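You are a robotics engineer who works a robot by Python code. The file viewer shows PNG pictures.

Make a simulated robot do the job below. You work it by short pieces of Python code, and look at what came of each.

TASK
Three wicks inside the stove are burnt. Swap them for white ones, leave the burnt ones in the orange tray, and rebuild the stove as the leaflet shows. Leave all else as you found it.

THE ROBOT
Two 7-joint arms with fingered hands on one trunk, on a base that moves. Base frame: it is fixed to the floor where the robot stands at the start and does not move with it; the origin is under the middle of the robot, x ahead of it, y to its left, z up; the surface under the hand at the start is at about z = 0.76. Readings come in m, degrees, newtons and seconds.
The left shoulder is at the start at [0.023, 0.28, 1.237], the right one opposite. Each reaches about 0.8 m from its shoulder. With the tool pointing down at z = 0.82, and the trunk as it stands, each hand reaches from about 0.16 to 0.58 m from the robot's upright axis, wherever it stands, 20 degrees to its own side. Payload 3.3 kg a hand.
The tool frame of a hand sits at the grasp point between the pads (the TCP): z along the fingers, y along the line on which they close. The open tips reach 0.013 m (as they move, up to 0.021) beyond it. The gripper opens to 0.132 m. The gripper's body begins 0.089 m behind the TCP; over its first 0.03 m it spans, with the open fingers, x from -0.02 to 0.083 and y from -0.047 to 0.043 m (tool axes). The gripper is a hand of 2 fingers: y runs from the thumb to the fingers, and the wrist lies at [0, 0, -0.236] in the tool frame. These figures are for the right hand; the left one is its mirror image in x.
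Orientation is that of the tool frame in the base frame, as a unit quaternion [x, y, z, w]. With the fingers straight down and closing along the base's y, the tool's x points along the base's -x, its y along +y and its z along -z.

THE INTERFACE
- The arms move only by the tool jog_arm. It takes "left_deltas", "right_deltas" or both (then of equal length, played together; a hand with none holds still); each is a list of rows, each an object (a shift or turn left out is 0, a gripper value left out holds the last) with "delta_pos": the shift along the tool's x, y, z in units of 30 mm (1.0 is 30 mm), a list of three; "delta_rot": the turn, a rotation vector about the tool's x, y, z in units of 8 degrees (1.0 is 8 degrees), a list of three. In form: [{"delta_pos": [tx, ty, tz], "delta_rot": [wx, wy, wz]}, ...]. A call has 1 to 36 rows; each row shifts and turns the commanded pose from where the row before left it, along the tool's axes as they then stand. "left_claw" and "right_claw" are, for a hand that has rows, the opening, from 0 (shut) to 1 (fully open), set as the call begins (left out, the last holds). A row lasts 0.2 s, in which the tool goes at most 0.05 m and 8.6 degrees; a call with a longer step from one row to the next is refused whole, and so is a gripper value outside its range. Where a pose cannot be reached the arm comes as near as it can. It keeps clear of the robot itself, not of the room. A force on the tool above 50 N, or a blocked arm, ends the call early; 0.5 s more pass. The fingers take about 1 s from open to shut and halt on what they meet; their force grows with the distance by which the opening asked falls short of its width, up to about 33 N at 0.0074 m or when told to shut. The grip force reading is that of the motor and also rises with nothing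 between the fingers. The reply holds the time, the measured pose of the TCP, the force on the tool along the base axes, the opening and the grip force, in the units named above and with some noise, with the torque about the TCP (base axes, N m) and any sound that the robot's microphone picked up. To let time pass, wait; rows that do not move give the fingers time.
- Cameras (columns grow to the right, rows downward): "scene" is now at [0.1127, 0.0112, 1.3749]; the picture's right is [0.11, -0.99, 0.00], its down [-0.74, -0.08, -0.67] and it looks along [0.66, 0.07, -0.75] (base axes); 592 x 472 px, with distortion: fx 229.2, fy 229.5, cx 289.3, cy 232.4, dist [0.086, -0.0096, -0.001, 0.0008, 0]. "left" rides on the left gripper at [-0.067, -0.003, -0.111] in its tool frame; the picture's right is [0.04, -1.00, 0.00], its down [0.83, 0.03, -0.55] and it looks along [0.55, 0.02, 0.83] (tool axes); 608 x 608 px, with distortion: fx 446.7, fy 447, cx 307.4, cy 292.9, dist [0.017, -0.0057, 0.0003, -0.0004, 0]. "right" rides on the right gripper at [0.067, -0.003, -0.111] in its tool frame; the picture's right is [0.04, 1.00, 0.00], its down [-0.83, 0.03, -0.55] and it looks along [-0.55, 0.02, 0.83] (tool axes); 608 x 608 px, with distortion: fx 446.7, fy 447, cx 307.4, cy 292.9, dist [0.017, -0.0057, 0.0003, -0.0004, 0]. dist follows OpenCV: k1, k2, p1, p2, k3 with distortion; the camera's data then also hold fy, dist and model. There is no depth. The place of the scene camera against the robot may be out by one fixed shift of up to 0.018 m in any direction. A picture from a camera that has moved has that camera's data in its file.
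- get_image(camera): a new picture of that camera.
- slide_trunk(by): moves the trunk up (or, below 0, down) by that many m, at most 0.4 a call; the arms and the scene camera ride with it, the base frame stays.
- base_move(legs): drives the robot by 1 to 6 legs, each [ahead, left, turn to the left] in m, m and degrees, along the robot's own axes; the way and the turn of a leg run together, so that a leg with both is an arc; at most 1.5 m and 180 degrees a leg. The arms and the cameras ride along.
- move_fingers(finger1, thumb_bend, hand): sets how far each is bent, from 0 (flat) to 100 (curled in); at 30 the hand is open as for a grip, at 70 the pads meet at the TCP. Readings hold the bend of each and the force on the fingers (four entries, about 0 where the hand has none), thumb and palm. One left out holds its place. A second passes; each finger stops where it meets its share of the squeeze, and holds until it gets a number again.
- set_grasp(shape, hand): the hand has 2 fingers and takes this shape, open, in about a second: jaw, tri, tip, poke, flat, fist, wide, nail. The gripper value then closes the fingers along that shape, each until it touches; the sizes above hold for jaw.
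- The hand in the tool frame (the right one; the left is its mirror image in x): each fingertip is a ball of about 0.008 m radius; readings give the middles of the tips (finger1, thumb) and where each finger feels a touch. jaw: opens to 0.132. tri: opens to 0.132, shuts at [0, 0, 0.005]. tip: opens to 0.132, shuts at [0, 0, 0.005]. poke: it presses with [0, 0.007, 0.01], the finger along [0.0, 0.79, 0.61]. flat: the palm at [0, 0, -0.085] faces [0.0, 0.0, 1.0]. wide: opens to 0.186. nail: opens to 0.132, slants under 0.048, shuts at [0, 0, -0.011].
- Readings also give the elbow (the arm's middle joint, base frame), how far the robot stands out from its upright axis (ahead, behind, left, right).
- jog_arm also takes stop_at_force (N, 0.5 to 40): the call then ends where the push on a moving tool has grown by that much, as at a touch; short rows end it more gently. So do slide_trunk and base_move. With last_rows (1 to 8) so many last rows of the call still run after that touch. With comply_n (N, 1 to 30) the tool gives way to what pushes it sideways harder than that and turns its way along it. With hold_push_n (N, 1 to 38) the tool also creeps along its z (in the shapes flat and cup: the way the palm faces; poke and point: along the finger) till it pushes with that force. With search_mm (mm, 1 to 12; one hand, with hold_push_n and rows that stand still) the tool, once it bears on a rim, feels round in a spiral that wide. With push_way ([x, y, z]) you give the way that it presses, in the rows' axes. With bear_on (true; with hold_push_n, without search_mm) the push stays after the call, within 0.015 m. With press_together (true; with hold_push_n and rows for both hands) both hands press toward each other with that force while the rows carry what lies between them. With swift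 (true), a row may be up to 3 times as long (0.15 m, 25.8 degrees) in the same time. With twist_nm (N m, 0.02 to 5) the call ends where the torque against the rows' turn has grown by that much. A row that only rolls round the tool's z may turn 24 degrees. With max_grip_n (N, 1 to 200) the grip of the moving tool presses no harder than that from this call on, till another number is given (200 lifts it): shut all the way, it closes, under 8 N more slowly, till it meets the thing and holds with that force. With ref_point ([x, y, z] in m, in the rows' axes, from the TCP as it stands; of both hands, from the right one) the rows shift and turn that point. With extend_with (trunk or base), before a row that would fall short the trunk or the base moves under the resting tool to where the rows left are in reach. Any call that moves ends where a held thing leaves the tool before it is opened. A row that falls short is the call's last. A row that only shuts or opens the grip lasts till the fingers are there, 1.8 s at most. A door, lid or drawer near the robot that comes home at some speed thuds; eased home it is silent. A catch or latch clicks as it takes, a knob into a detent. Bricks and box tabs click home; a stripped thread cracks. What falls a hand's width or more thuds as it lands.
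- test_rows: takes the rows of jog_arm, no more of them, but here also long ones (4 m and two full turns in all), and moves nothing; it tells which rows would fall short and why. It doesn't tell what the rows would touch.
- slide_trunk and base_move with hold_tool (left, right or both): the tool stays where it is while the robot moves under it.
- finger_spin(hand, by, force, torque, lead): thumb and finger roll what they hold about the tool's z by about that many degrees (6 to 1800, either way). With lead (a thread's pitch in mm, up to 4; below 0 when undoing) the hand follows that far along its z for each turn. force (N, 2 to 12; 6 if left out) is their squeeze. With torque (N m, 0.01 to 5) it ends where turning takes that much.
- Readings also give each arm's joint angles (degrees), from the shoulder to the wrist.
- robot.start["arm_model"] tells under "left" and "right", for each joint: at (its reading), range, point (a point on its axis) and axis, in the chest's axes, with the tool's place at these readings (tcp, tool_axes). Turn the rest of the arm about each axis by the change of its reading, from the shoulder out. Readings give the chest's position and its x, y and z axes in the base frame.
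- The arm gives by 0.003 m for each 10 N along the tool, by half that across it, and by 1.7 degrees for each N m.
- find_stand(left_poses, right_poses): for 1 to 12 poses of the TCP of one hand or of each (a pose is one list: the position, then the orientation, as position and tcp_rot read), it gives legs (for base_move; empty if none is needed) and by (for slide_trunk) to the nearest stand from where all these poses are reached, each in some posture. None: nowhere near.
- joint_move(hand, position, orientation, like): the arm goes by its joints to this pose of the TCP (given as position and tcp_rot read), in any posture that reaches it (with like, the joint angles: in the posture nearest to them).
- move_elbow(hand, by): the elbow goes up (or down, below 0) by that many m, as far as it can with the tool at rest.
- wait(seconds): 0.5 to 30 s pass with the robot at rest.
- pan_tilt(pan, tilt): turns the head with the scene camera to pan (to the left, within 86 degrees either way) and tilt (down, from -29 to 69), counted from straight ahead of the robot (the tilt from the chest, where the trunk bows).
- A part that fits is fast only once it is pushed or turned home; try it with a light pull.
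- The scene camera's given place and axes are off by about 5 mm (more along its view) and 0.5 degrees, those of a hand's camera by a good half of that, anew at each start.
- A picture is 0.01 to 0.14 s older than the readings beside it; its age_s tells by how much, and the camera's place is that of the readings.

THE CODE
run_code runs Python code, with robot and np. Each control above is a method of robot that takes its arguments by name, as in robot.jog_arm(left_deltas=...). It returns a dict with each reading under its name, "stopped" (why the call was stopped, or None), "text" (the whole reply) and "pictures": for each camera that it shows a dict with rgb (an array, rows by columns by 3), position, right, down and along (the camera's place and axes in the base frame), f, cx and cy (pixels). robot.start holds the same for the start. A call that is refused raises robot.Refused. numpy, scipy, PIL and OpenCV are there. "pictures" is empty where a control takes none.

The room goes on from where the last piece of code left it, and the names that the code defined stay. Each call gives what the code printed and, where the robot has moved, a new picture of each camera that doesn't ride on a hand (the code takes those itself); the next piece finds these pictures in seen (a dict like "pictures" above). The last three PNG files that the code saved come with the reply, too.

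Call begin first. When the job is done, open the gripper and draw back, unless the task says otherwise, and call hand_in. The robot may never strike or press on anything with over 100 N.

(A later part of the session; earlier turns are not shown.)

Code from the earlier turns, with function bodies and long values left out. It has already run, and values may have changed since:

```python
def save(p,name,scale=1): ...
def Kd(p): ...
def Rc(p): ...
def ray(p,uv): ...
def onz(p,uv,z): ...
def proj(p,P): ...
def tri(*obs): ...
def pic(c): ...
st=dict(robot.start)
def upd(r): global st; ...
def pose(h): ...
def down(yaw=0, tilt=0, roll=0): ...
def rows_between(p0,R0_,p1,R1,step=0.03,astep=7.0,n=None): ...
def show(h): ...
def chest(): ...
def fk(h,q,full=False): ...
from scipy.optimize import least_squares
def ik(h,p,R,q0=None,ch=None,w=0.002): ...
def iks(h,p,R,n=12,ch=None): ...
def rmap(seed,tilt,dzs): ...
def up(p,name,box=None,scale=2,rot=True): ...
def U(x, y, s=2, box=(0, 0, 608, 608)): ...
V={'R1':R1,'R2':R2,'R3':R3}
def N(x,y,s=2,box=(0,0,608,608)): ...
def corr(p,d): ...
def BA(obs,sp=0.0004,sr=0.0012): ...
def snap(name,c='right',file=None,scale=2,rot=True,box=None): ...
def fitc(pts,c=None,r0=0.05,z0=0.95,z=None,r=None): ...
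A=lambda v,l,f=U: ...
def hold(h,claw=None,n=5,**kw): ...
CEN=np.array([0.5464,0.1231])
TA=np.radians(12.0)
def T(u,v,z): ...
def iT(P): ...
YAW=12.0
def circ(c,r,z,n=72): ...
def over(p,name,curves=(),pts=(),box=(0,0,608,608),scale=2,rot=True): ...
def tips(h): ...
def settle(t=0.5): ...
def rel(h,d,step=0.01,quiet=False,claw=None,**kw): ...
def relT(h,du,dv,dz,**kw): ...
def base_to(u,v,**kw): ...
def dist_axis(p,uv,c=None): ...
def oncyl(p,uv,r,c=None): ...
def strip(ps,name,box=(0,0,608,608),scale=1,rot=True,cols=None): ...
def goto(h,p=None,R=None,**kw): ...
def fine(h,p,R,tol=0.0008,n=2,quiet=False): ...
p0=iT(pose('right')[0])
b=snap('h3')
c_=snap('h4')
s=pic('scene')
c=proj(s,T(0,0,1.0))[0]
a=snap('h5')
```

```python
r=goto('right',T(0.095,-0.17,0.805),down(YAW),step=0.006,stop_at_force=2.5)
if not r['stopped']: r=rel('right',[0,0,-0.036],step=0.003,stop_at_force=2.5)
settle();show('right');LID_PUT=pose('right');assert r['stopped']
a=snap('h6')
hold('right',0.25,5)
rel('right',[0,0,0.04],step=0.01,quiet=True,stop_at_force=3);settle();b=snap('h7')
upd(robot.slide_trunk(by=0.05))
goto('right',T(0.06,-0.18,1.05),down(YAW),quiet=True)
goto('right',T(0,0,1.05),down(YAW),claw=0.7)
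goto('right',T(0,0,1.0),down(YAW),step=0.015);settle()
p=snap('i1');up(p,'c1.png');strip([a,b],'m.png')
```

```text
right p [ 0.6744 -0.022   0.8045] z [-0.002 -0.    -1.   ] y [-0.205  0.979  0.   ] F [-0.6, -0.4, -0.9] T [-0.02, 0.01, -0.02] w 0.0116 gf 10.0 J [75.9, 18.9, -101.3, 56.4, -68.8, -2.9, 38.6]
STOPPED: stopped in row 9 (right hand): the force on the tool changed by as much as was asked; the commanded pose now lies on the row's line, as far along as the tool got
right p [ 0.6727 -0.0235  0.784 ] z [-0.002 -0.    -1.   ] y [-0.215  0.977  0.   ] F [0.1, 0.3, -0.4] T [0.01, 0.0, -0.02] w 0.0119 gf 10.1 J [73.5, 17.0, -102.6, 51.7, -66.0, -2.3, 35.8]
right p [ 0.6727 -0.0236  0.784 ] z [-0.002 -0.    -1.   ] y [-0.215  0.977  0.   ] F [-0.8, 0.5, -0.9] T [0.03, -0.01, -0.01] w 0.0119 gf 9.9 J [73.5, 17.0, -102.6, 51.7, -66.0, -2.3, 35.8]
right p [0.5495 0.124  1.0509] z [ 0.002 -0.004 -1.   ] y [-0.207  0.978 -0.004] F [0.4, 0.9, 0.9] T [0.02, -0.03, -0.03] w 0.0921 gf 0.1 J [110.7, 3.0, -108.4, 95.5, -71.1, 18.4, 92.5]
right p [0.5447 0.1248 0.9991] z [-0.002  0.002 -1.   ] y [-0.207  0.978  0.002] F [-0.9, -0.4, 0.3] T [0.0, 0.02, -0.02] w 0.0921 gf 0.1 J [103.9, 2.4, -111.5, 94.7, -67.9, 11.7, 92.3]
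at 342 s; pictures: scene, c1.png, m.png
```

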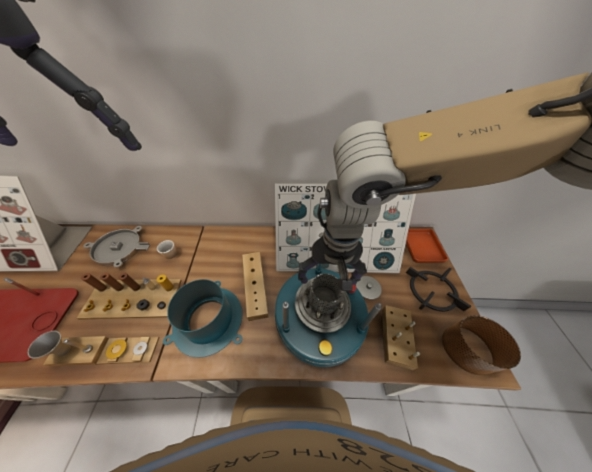

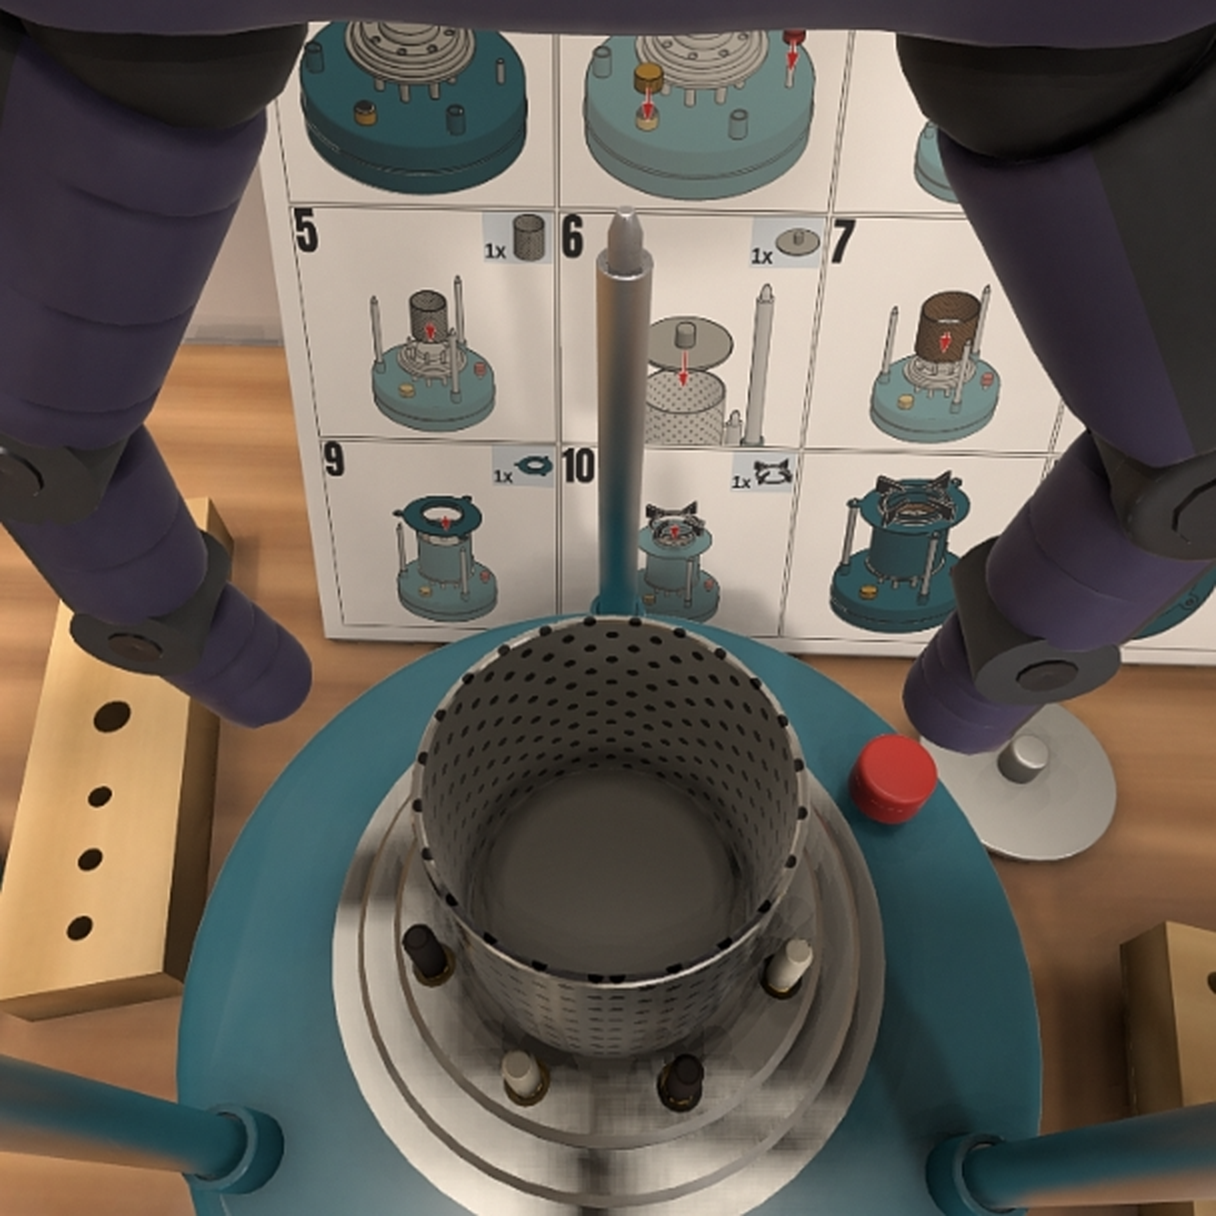

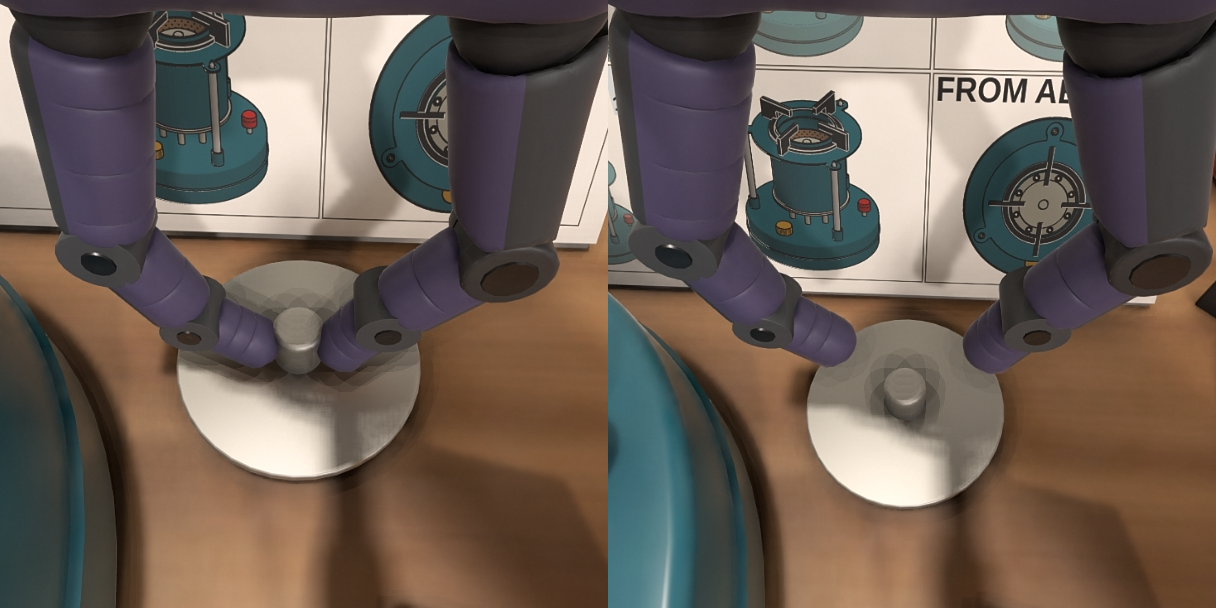

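```python
print(fitc(A('i1',[(612,616),(411,800),(808,805),(605,984)]),c=CEN),fitc(A('i1',[(612,616),(411,800),(808,805),(605,984)]),z=0.960))
r=goto('right',T(0,0,0.95),down(YAW),step=0.006,stop_at_force=3);settle();print([iT(t) for t in tips('right')])
assert not r['stopped']
a=snap('i2')
hold('right',0.3,10,max_grip_n=10);settle();show('right');print([iT(t) for t in tips('right')],st['right_finger forces'])
INNER_GRIP=pose('right');b=snap('i3')
r=rel('right',[0,0,0.02],step=0.003,stop_at_force=6);settle(1);show('right');c_=snap('i4')
strip([a,b,c_],'m.png',box=(100,40,510,420),scale=1.5)
```

```text
('c', array([0.5464, 0.1231]), 'r', np.float64(0.0369), 'z', np.float64(0.9598), 'res', array([-0.1, -0.1,  0.4, -0.1])) ('c', array([0.5464, 0.1228]), 'r', np.float64(0.0368), 'z', 0.96, 'res', array([-0.1,  0.1,  0.1, -0.1]))
right p [0.5461 0.1222 0.9507] z [-0.     0.002 -1.   ] y [-0.207  0.978  0.002] F [-0.5, 0.2, -0.1] T [0.01, 0.03, 0.0] w 0.0921 gf 0.1 J [98.2, 0.9, -116.6, 91.4, -63.3, 7.2, 90.6]
[array([-0.0002,  0.0532,  0.9455]), array([-0.0001, -0.0556,  0.945 ])]
right p [0.545  0.1218 0.9493] z [-0.     0.004 -1.   ] y [-0.207  0.978  0.004] F [0.3, 2.5, 0.3] T [0.05, -0.02, -0.01] w 0.0689 gf 9.9 J [98.2, 1.0, -116.5, 91.5, -63.2, 7.0, 90.7]
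[array([-0.0021,  0.0389,  0.9447]), array([-0.0025, -0.0462,  0.9441])] [10.0, 0.0, 0.0, 0.1, 8.4, 0.1]
right p [0.5471 0.1227 0.9702] z [-0.     0.002 -1.   ] y [-0.207  0.978  0.002] F [-0.3, -0.1, -0.9] T [-0.03, 0.0, -0.04] w 0.0689 gf 10.3 J [100.7, 1.8, -114.6, 93.3, -65.1, 8.8, 91.5]
right p [0.547  0.1228 0.9699] z [-0.     0.002 -1.   ] y [-0.207  0.978  0.002] F [-0.2, 0.1, 0.1] T [0.0, 0.03, -0.01] w 0.0689 gf 10.3 J [100.7, 1.8, -114.6, 93.2, -65.1, 8.8, 91.5]
at 352 s; pictures: scene, m.png
```

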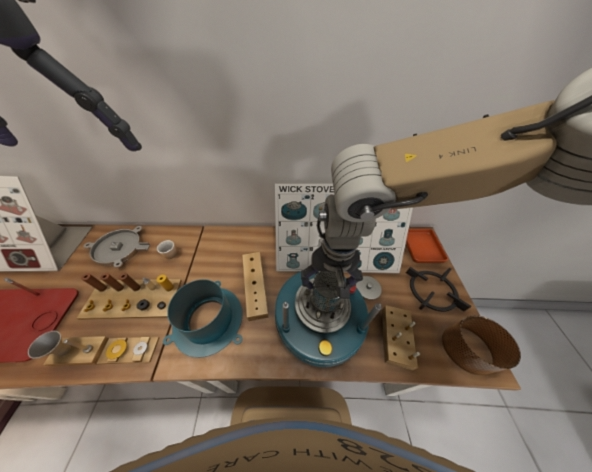

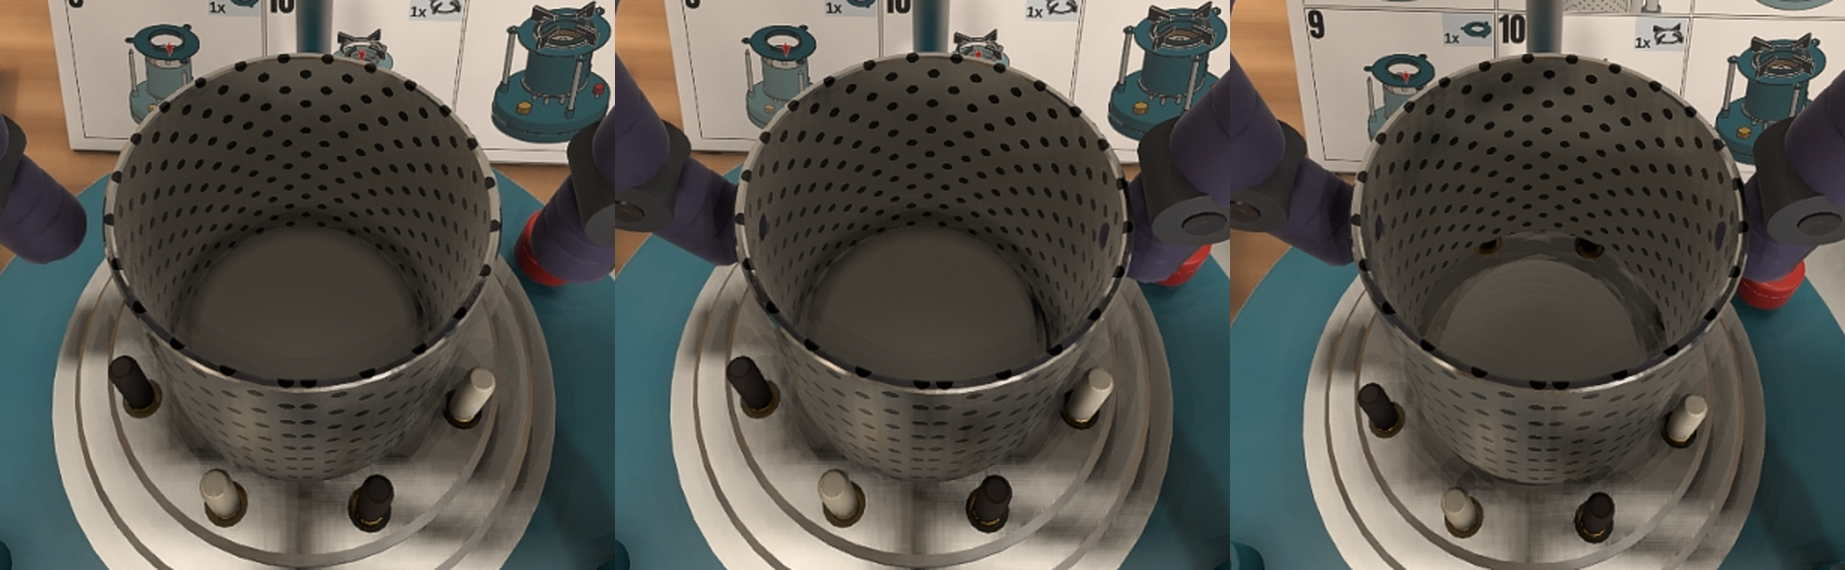

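```python
r=goto('right',T(0,0,1.10),down(YAW),step=0.008,stop_at_force=4,quiet=True);assert not r['stopped']
goto('right',T(0.05,-0.24,1.10),down(YAW),step=0.015,quiet=True)
goto('right',T(0.078,-0.258,0.96),down(YAW),step=0.015,quiet=True)
upd(robot.slide_trunk(by=-0.04))
goto('right',T(0.078,-0.258,0.88),down(YAW),step=0.01,stop_at_force=3);settle()
print(fitc(A('d2',[(780,530),(622,650),(921,660),(780,777)]),z=0.767))
a=snap('i5');over(a,'c1.png',[circ(T(0.078,-0.258,0)[:2],0.037,0.76)],scale=1.5)
```

```text
right p [ 0.6765 -0.1107  0.8801] z [ 0.002  0.    -1.   ] y [-0.205  0.979 -0.   ] F [-0.5, 0.3, -1.2] T [0.04, 0.0, 0.0] w 0.069 gf 10.4 J [85.3, 37.0, -102.7, 75.0, -73.3, -0.3, 38.7]
('c', array([ 0.7169, -0.22  ]), 'r', np.float64(0.0676), 'z', 0.767, 'res', array([-0.3,  0.3,  0.3, -0.3]))
at 370 s; pictures: scene, c1.png
```

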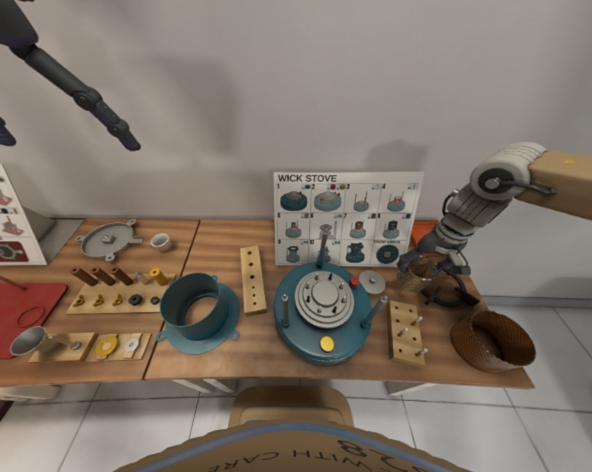

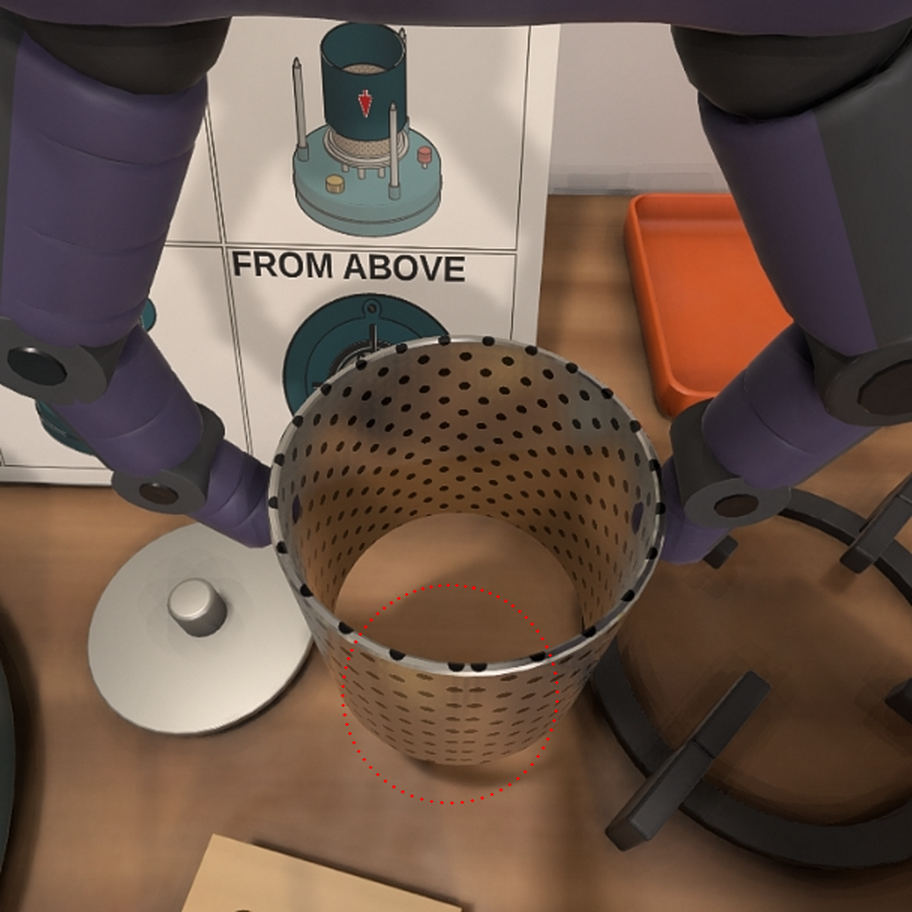

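```python
relT('right',0,0.001,-0.03,step=0.006,stop_at_force=2.5,quiet=True)
r=rel('right',[0,0,-0.04],step=0.003,stop_at_force=2.5);settle();show('right');INNER_PUT=pose('right');assert r['stopped']
hold('right',0.68,6)
rel('right',[0,0,0.05],step=0.01,quiet=True,stop_at_force=3);settle();a=snap('i6');up(a,'c0.png',scale=1.3)
goto('right',T(0.04,-0.22,1.06),down(YAW),quiet=True)
goto('right',T(0,0,1.06),down(YAW),quiet=True,claw=0.6)
goto('right',T(0,0,0.97),down(YAW),step=0.015);settle();a=snap('j1');up(a,'c1.png')
```

```text
STOPPED: stopped in row 11 (right hand): the force on the tool changed by as much as was asked; the commanded pose now lies on the row's line, as far along as the tool got
right p [ 0.6784 -0.111   0.8262] z [ 0.002  0.    -1.   ] y [-0.205  0.979 -0.   ] F [-0.5, 0.1, 0.6] T [-0.02, 0.02, 0.0] w 0.0684 gf 10.2 J [78.3, 33.5, -104.3, 67.0, -66.4, -1.7, 34.7]
right p [ 0.6784 -0.111   0.8262] z [ 0.002  0.    -1.   ] y [-0.205  0.979 -0.   ] F [-0.4, 0.2, -0.8] T [0.02, 0.01, -0.03] w 0.0684 gf 10.0 J [78.3, 33.6, -104.3, 67.0, -66.4, -1.7, 34.7]
right p [0.5464 0.1239 0.9701] z [ 0.002  0.    -1.   ] y [-0.203  0.979 -0.   ] F [-0.1, 0.0, -0.3] T [0.01, 0.0, -0.04] w 0.079 gf 0.0 J [107.3, 2.2, -113.5, 96.2, -65.6, 13.8, 94.1]
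at 388 s; pictures: scene, c0.png, c1.png
```

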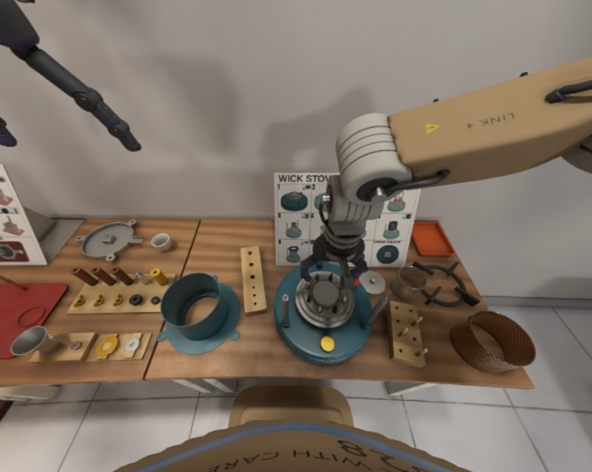

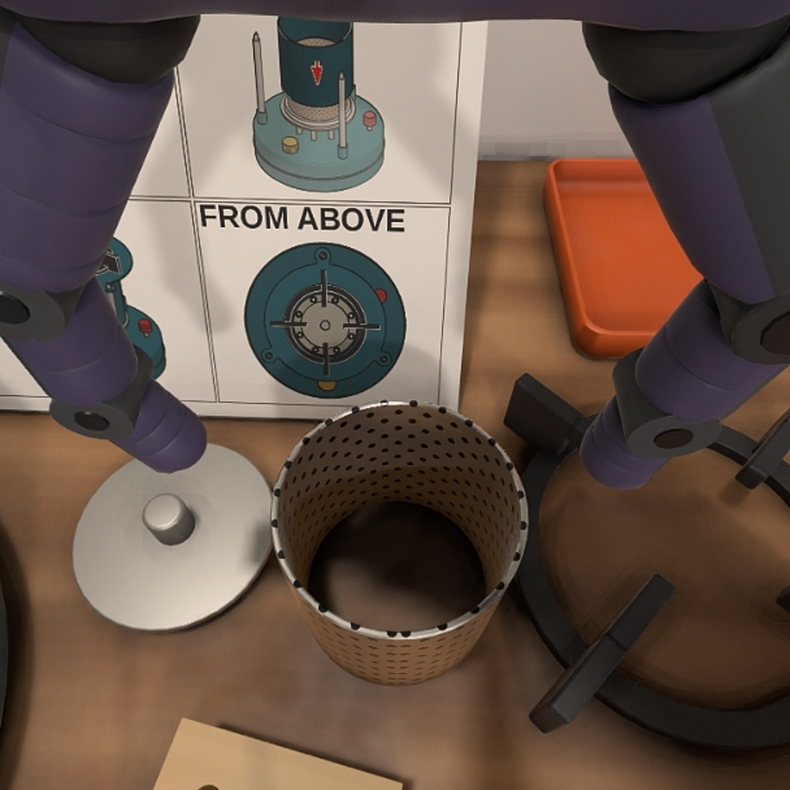

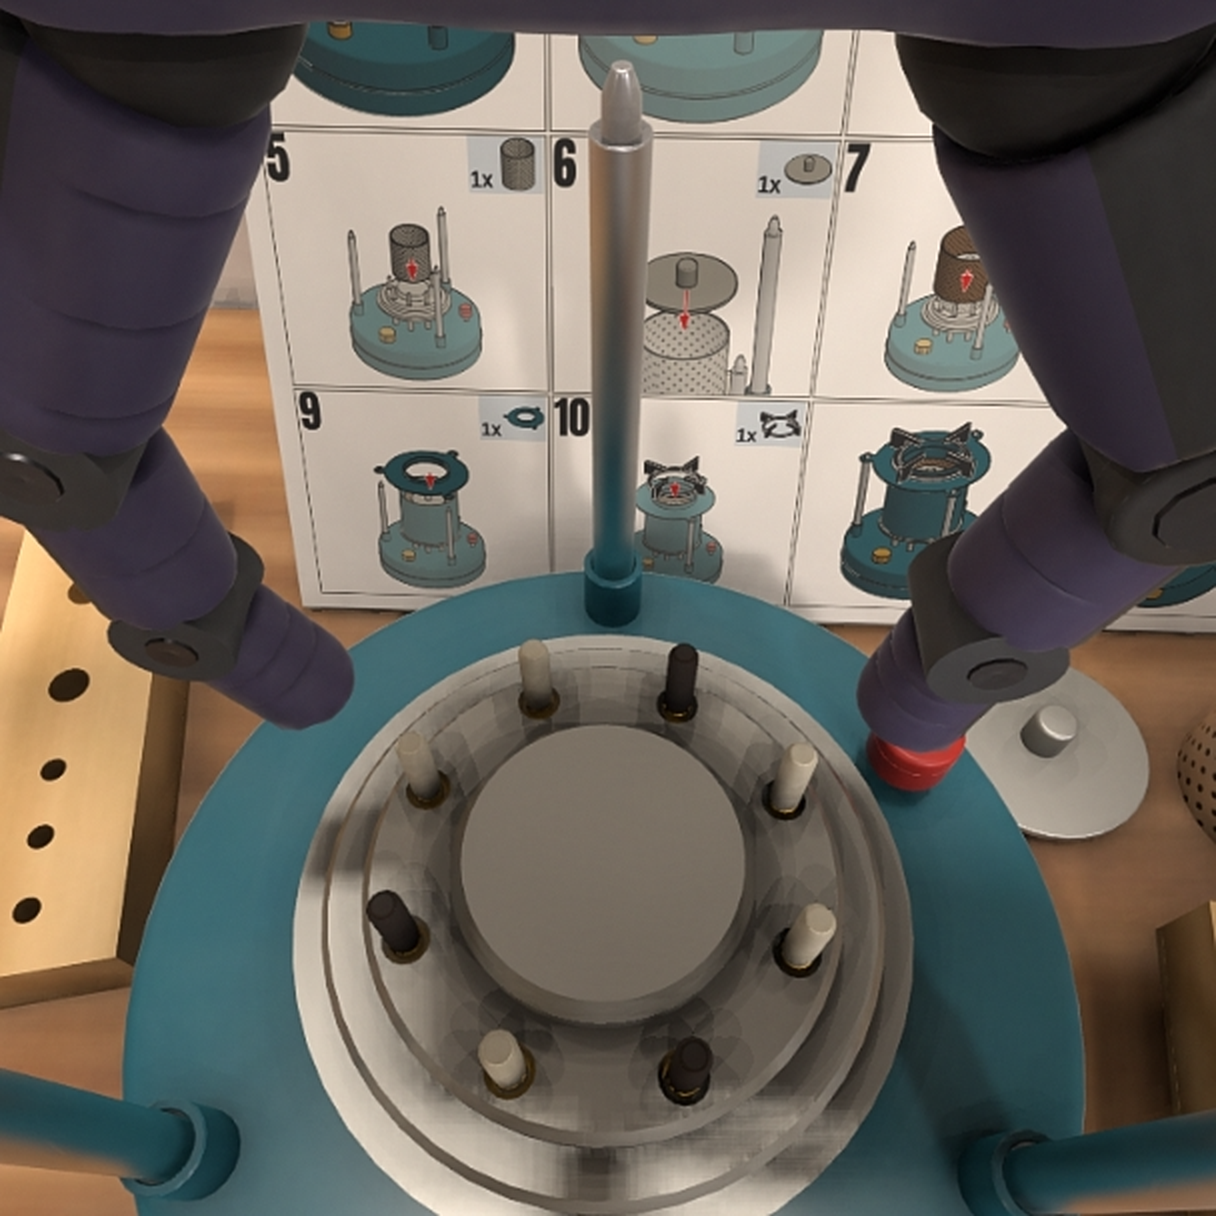

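```python
goto('right',T(0,0,1.04),down(YAW),quiet=True)
goto('right',T(0,-0.01,1.04),down(YAW+120),quiet=True)
goto('right',T(0,0,0.98),down(YAW+120),step=0.015);settle();a=snap('j2');up(a,'c0.png',box=(120,20,490,340),scale=3.3)
goto('right',T(0,0,1.05),down(YAW+120),quiet=True)
goto('right',T(0.02,-0.16,1.05),down(YAW+90,20),quiet=True)
print(goto('right',T(0.04,-0.135,0.93),down(YAW+100,40),test=True))
```

```text
right p [0.5459 0.1232 0.9784] z [ 0.002 -0.005 -1.   ] y [-0.745 -0.667  0.002] F [0.5, -0.9, -0.6] T [0.04, 0.01, -0.01] w 0.0791 gf 0.0 J [119.3, -3.1, -128.2, 99.7, -46.9, 21.8, -18.2]
every row is in reach
right fingertips at the last pose, as now bent (base frame): [[0.568, -0.015, 0.927], [0.656, 0.02, 0.927]]
at 401 s; pictures: scene, c0.png
```

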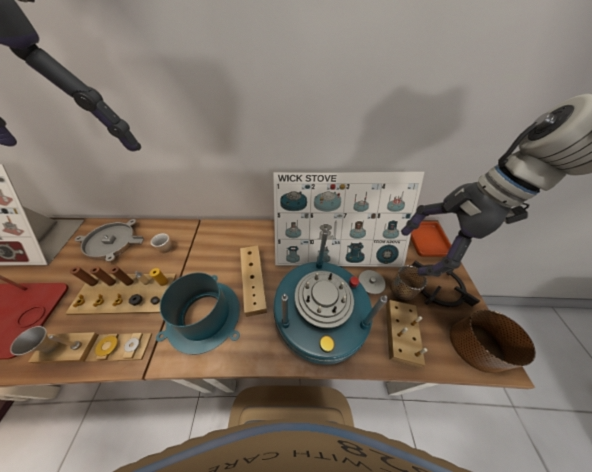

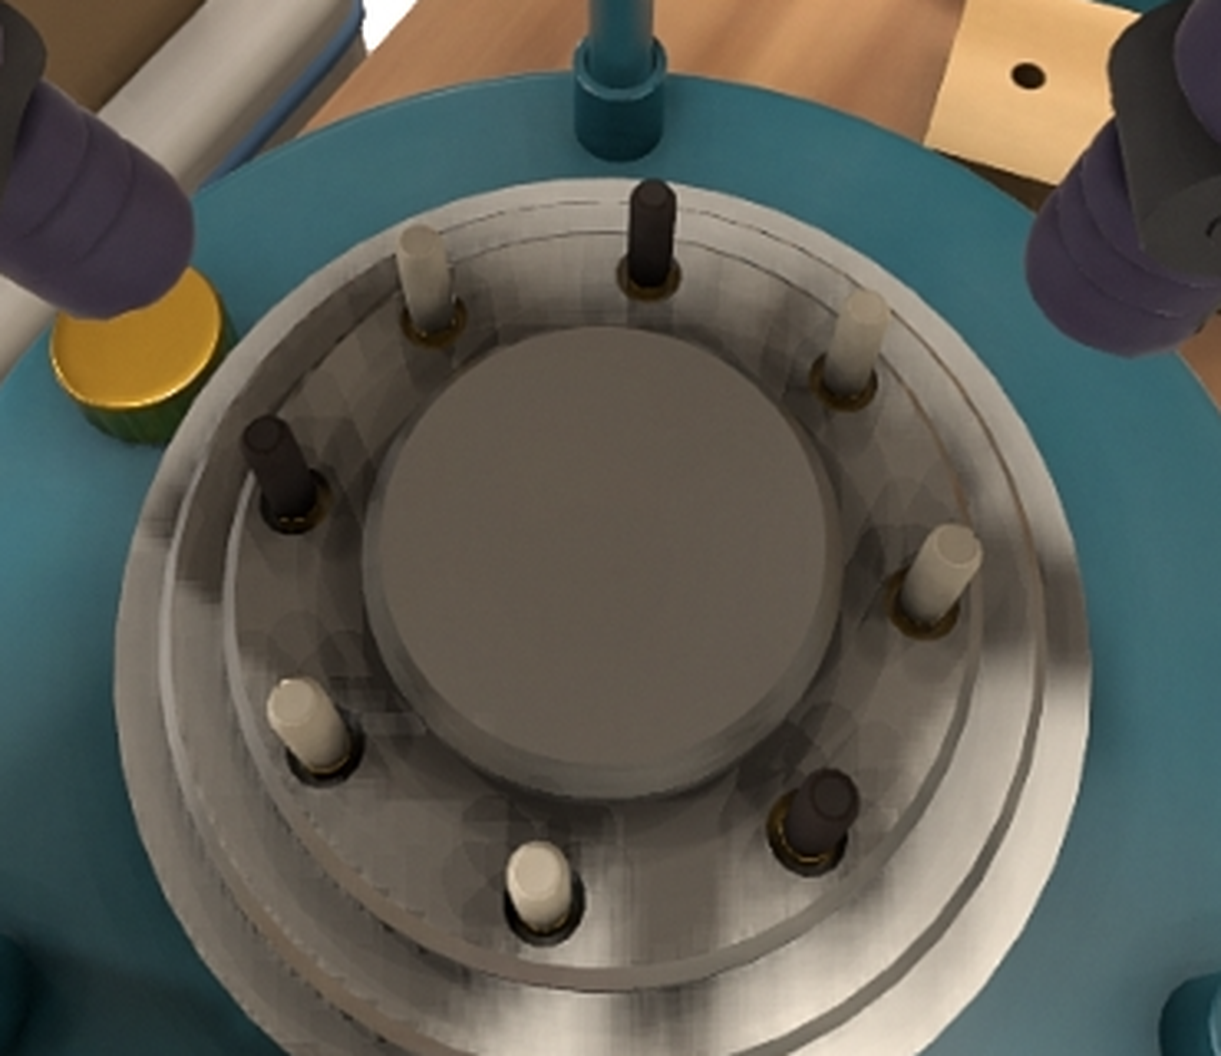

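```python
goto('right',T(0.04,-0.135,0.93),down(YAW+100,40),step=0.015,stop_at_force=4);settle();a=snap('j3');up(a,'c0.png',box=(120,170,490,420),scale=3.5)
goto('right',T(0.02,-0.16,1.05),down(YAW+90,20),quiet=True)
```

```text
right p [ 0.6139 -0.0028  0.9305] z [-0.244  0.595 -0.766] y [-0.927 -0.375  0.004] F [-1.0, 0.8, 0.5] T [-0.02, 0.02, 0.0] w 0.0791 gf 0.1 J [95.1, 44.3, -124.3, 85.6, -33.6, 38.0, -48.1]
at 409 s; pictures: scene, c0.png
```

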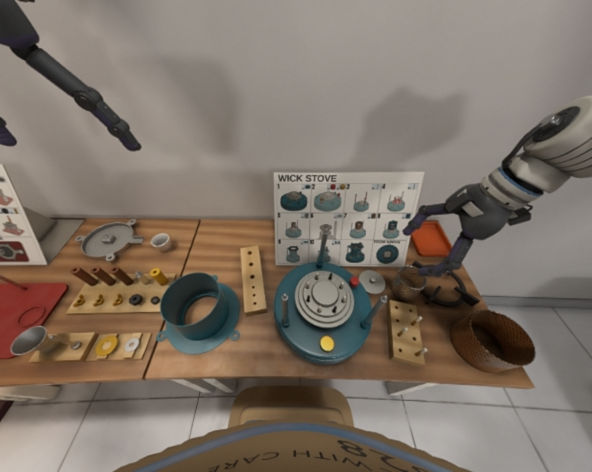

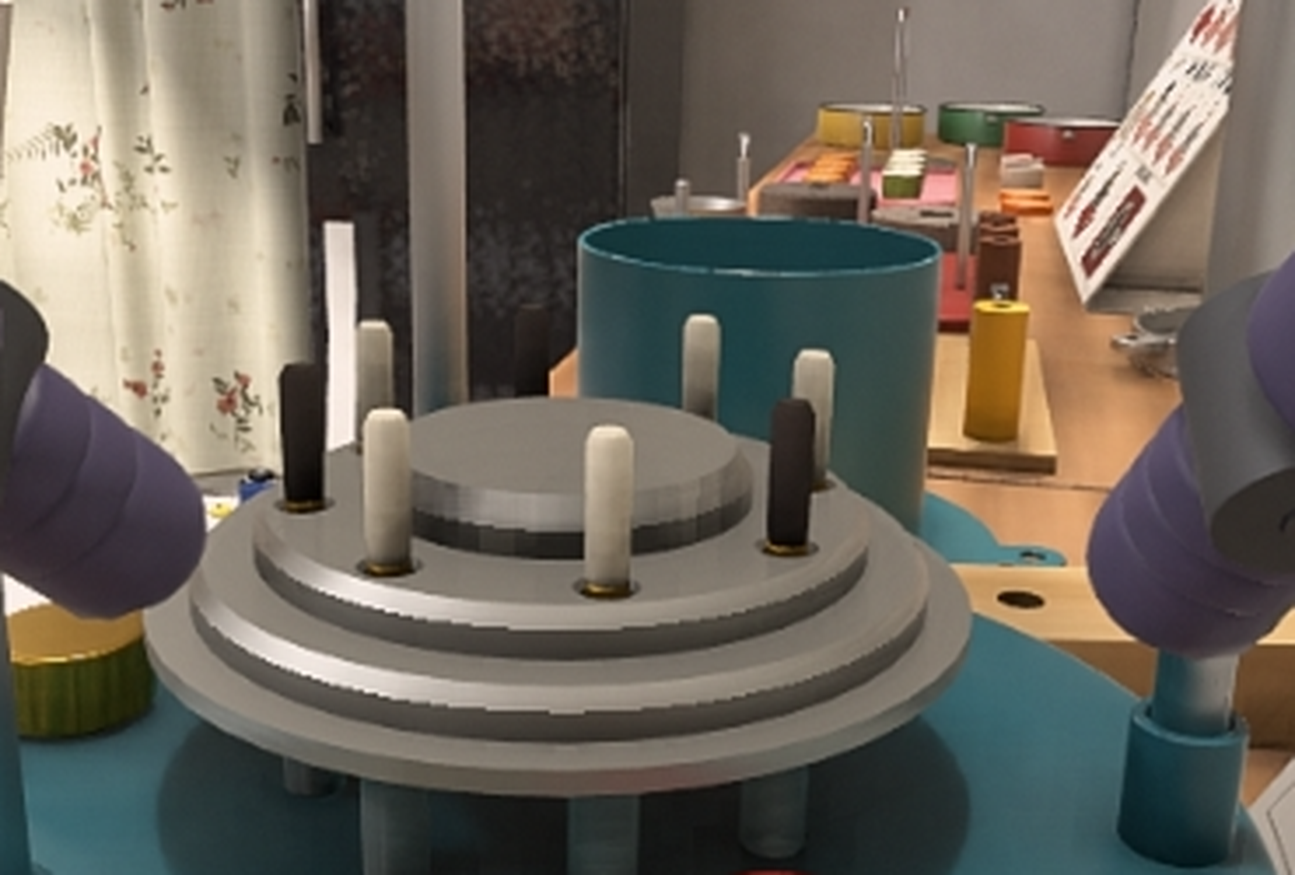

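```python
U2=lambda x,y:U(x,y,3.3,(120,20,490,340));U3=lambda x,y:U(x,y,3.5,(120,170,490,420))
t1={22.5:(533,654),67.5:(411,746),112.5:(385,906),157.5:(498,1047),-157.5:(694,1055),-112.5:(818,920),-67.5:(802,758),-22.5:(683,657)}
s1={22.5:(539,702),67.5:(427,788),112.5:(405,941),157.5:(509,1072),-157.5:(685,1080),-112.5:(798,955),-67.5:(784,800),-22.5:(679,705)}
t2={112.5:(653,199),157.5:(420,245),-157.5:(266,437),-112.5:(294,703),-67.5:(537,866),-22.5:(832,797),22.5:(955,548),67.5:(863,312)}
s2={112.5:(649,277),157.5:(433,320),-157.5:(296,500),-112.5:(324,752),-67.5:(544,906),-22.5:(807,835),22.5:(923,605),67.5:(845,382)}
t3={-157.5:(301,366),-112.5:(386,414),-67.5:(608,431),-22.5:(792,403),22.5:(813,353),67.5:(701,318),157.5:(374,323)}
s3={-157.5:(305,505),-112.5:(388,567),-67.5:(606,588),-22.5:(787,547)}
obs2={'j1':{},'j2':{},'j3':{}}
for v,f,t,s in (('j1',U,t1,s1),('j2',U2,t2,s2),('j3',U3,t3,s3)):
    for k in t: obs2[v]['t%g'%k]=f(*t[k])
    for k in s: obs2[v]['s%g'%k]=f(*s[k])
def BA2(obs,sp=0.0007,sr=0.0008):
    names=sorted({k for o in obs.values() for k in o if sum(k in oo for oo in obs.values())>1});views=list(obs)
    X0=[tri(*[(V[v],obs[v][k]) for v in views if k in obs[v]])[0] for k in names];nv=len(views)
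    def f(x):
        res=[];X=x[6*nv:].reshape(-1,3)
        for i,v in enumerate(views):
            dv=x[6*i:6+6*i];res+=[dv[:3]/sp,dv[3:]/sr]
            q=corr(V[v],dv);ks=[k for k in obs[v] if k in names]
            res.append(((proj(q,[X[names.index(k)] for k in ks])-np.array([obs[v][k] for k in ks]))/0.5).ravel())
        return np.concatenate(res)
    s=least_squares(f,np.r_[np.zeros(6*nv),np.ravel(X0)],x_scale=0.001)
    print('chi',np.sqrt(np.mean(s.fun**2)),(s.x[:6*nv].reshape(-1,6)*1000).round(1))
    return dict(zip(names,s.x[6*nv:].reshape(-1,3)))
W=BA2(obs2)
cs=np.mean([W['s%g'%k] for k in s1],0);print('centre',cs,iT(cs))
for k in s1:
    s=iT(W['s%g'%k])-iT(cs)*[1,1,0];t=iT(W['t%g'%k])-iT(cs)*[1,1,0]
    print(k,'sock r %.4f a %.1f z %.4f | top r %.4f a %.1f z %.4f'%(np.hypot(*s[:2]),np.degrees(np.arctan2(s[1],s[0])),s[2],np.hypot(*t[:2]),np.degrees(np.arctan2(t[1],t[0])),t[2]))
print('boss top',fitc(A('j1',[(605,725),(462,865),(745,865),(603,1000)]),c=cs[:2]))
```

```text
chi 0.5383878058164357 [[ 0.  -0.2  0.2 -0.   0.1 -0.1]
 [ 0.5  0.2 -0.5 -0.1  0.  -0. ]
 [-0.5 -0.2  0.3  0.2 -0.2  0.1]]
centre [0.5456 0.123  0.8845] [-0.0008  0.0001  0.8845]
22.5 sock r 0.0462 a 22.6 z 0.8845 | top r 0.0457 a 22.7 z 0.9090
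67.5 sock r 0.0463 a 67.3 z 0.8850 | top r 0.0456 a 67.8 z 0.9091
112.5 sock r 0.0463 a 112.4 z 0.8842 | top r 0.0456 a 112.5 z 0.9093
157.5 sock r 0.0462 a 157.5 z 0.8848 | top r 0.0455 a 157.4 z 0.9097
-157.5 sock r 0.0463 a -157.8 z 0.8844 | top r 0.0456 a -157.5 z 0.9096
-112.5 sock r 0.0463 a -112.5 z 0.8843 | top r 0.0457 a -112.6 z 0.9094
-67.5 sock r 0.0463 a -67.5 z 0.8844 | top r 0.0453 a -67.9 z 0.9093
-22.5 sock r 0.0461 a -22.8 z 0.8847 | top r 0.0456 a -22.2 z 0.9088
boss top ('c', array([0.5456, 0.123 ]), 'r', np.float64(0.0307), 'z', np.float64(0.8962), 'res', array([-0. , -0. ,  0.1, -0.1]))
at 409 s; pictures: none, as the robot has not moved
```

```python
CB=np.array([0.5458,0.1230])
def WK(a,z,r=0.046):
    b=np.radians(a)+TA;return np.array([CB[0]+r*np.cos(b),CB[1]+r*np.sin(b),z])
def tool(P,h='right'):
    p0,R=pose(h);return R.inv().apply(np.array(P)-p0)
ZB=(220,150,400,300)
goto('right',WK(-157.5,1.05),down(YAW+22.5),quiet=True,claw=0.12)
goto('right',WK(-157.5,0.96),down(YAW+22.5),step=0.015,quiet=True)
goto('right',WK(-157.5,0.927),down(YAW+22.5),step=0.008,stop_at_force=3);settle()
a=snap('k1');over(a,'c0.png',[],[WK(-157.5,0.909),WK(-157.5,0.8845)]+list(tips('right')),box=ZB,scale=6)
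print(tool(WK(-157.5,0.909)),st['right_fingertips'])
```

```text
right p [0.508  0.096  0.9289] z [-0.001  0.002 -1.   ] y [-0.562  0.827  0.002] F [-0.3, -0.3, 0.7] T [0.01, -0.01, -0.02] w 0.0153 gf 0.0 J [103.6, 5.0, -116.4, 108.3, -62.0, 4.5, 79.4]
[0.0007 0.0008 0.0184] [[0.0007, 0.0163, 0.0048], [-0.0001, -0.0158, 0.0051]]
at 418 s; pictures: scene, c0.png
```

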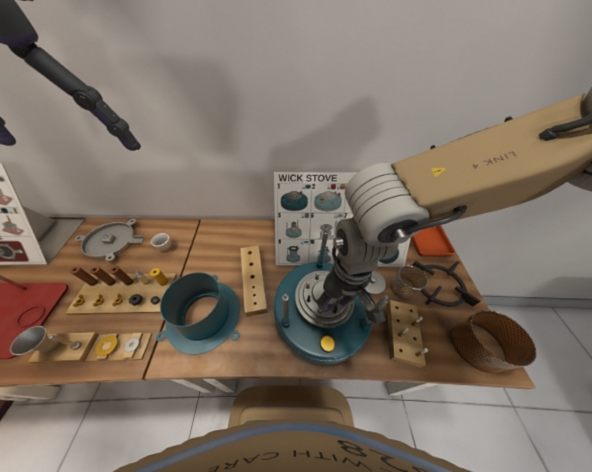

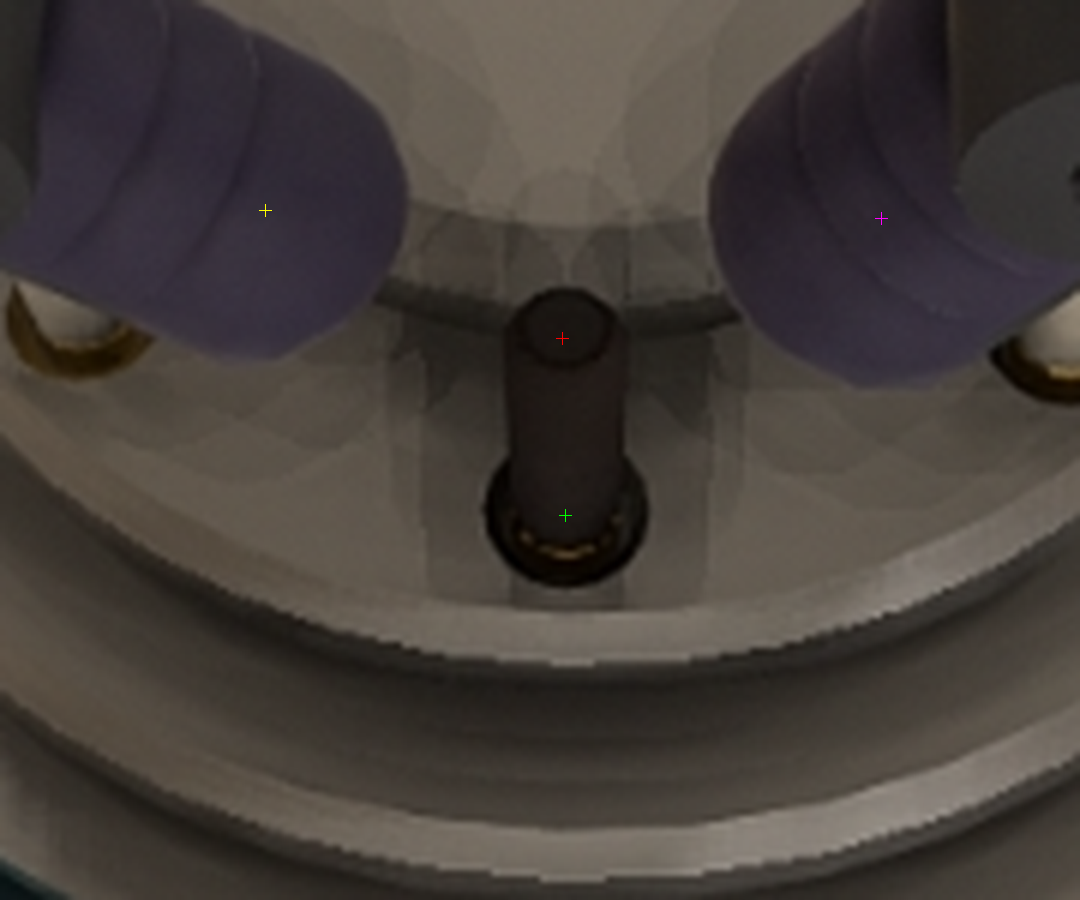

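```python
def relTool(d,h='right',**kw): return rel(h,pose(h)[1].apply(d),**kw)
r=relTool([0.0003,0.0005,0.0205],step=0.003,stop_at_force=2.5);settle();a=snap('k2')
assert not r['stopped']
hold('right',0.0,10,max_grip_n=8);settle();show('right');print(st['right_fingertips'],st['right_finger forces']);b=snap('k3')
z0=pose('right')[0][2]
r=rel('right',[0,0,0.012],step=0.002,stop_at_force=6);settle();show('right');c_=snap('k4')
strip([a,b,c_],'m.png',box=ZB,scale=3.4)
```

```text
right p [0.5078 0.097  0.9082] z [-0.001  0.002 -1.   ] y [-0.562  0.827  0.002] F [-0.1, 0.9, -0.4] T [0.01, 0.01, -0.03] w 0.0153 gf 0.1 J [100.6, 4.2, -118.0, 106.1, -61.0, 2.2, 78.0]
right p [0.5078 0.097  0.9084] z [-0.001  0.002 -1.   ] y [-0.562  0.827  0.002] F [0.6, 0.6, 0.4] T [0.01, 0.0, -0.05] w 0.0042 gf 8.1 J [100.6, 4.2, -118.0, 106.2, -61.0, 2.2, 78.1]
[[-0.0001, 0.0094, 0.0052], [0.0001, -0.0096, 0.0031]] [6.5, 0.0, 0.0, 0.0, 6.5, 0.0]
right p [0.5082 0.0963 0.921 ] z [-0.001  0.002 -1.   ] y [-0.562  0.827  0.002] F [-0.7, -0.2, -0.4] T [-0.03, 0.03, -0.02] w 0.0042 gf 8.3 J [102.2, 4.7, -116.8, 107.3, -61.9, 3.5, 78.7]
right p [0.5082 0.0963 0.9211] z [-0.001  0.002 -1.   ] y [-0.562  0.827  0.002] F [-0.4, 0.4, -0.3] T [-0.03, 0.01, 0.02] w 0.0042 gf 7.7 J [102.2, 4.7, -116.7, 107.3, -61.9, 3.5, 78.8]
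at 425 s; pictures: scene, m.png
```

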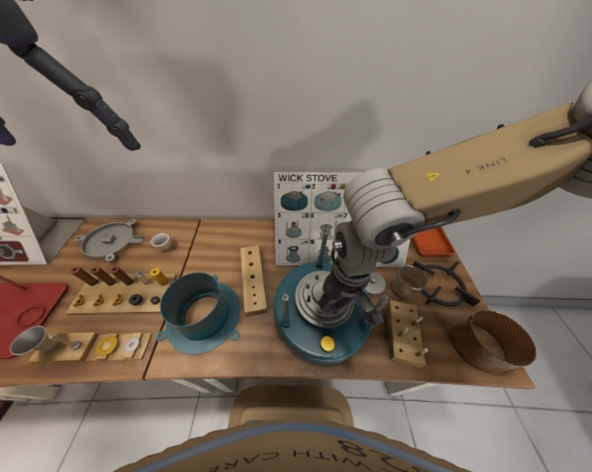

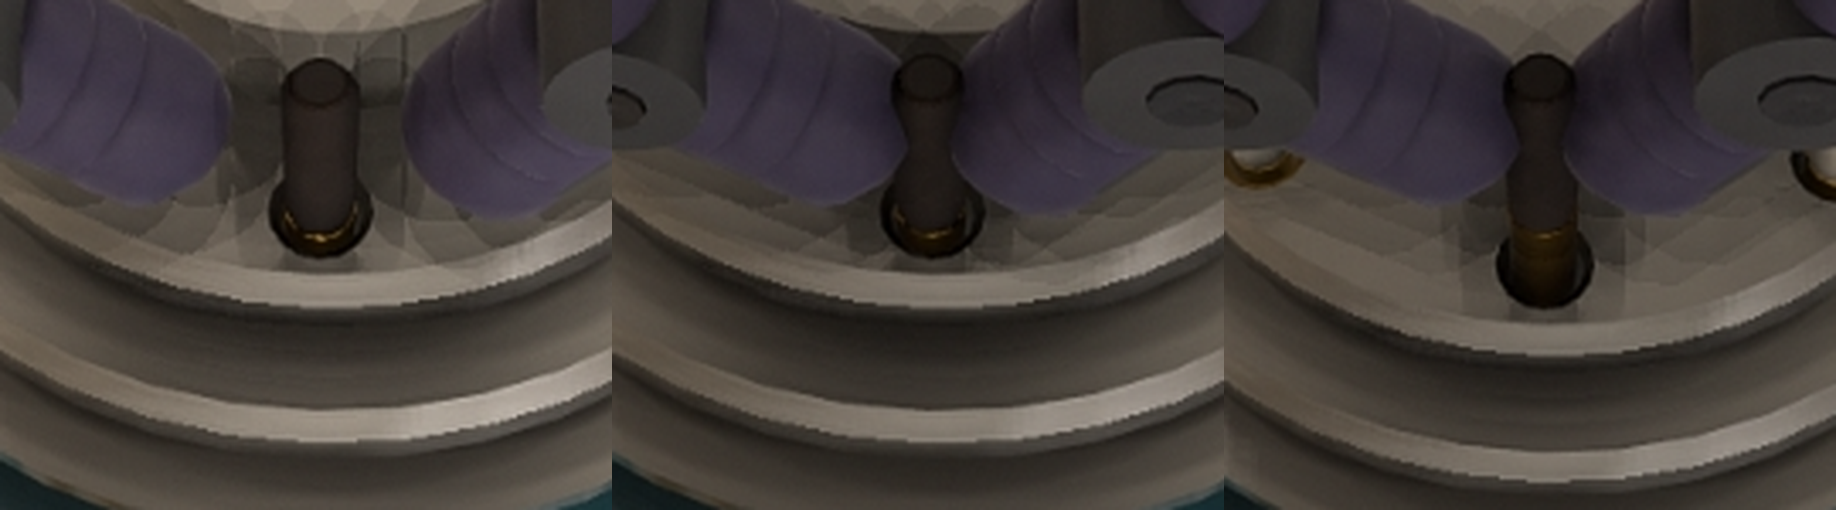

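```python
ZC=(240,60,380,300);ps=[]
for i in range(5):
    r=rel('right',[0,0,0.013],step=0.003,stop_at_force=5,quiet=True);settle();ps.append(snap('k5_%d'%i));print(pose('right')[0],st['right_force'])
    if r['stopped']:break
strip(ps,'m.png',box=ZC,scale=2.7)
```

```text
[0.507  0.0964 0.9332] [0.0, -0.3, -0.4]
[0.5082 0.0963 0.948 ] [0.1, 0.0, 0.4]
[0.5078 0.0965 0.9596] [0.9, 0.5, -0.4]
[0.5061 0.0967 0.9716] [-0.3, 0.5, -0.4]
[0.5063 0.0956 0.9859] [0.4, -0.2, 0.4]
at 435 s; pictures: scene, m.png
```

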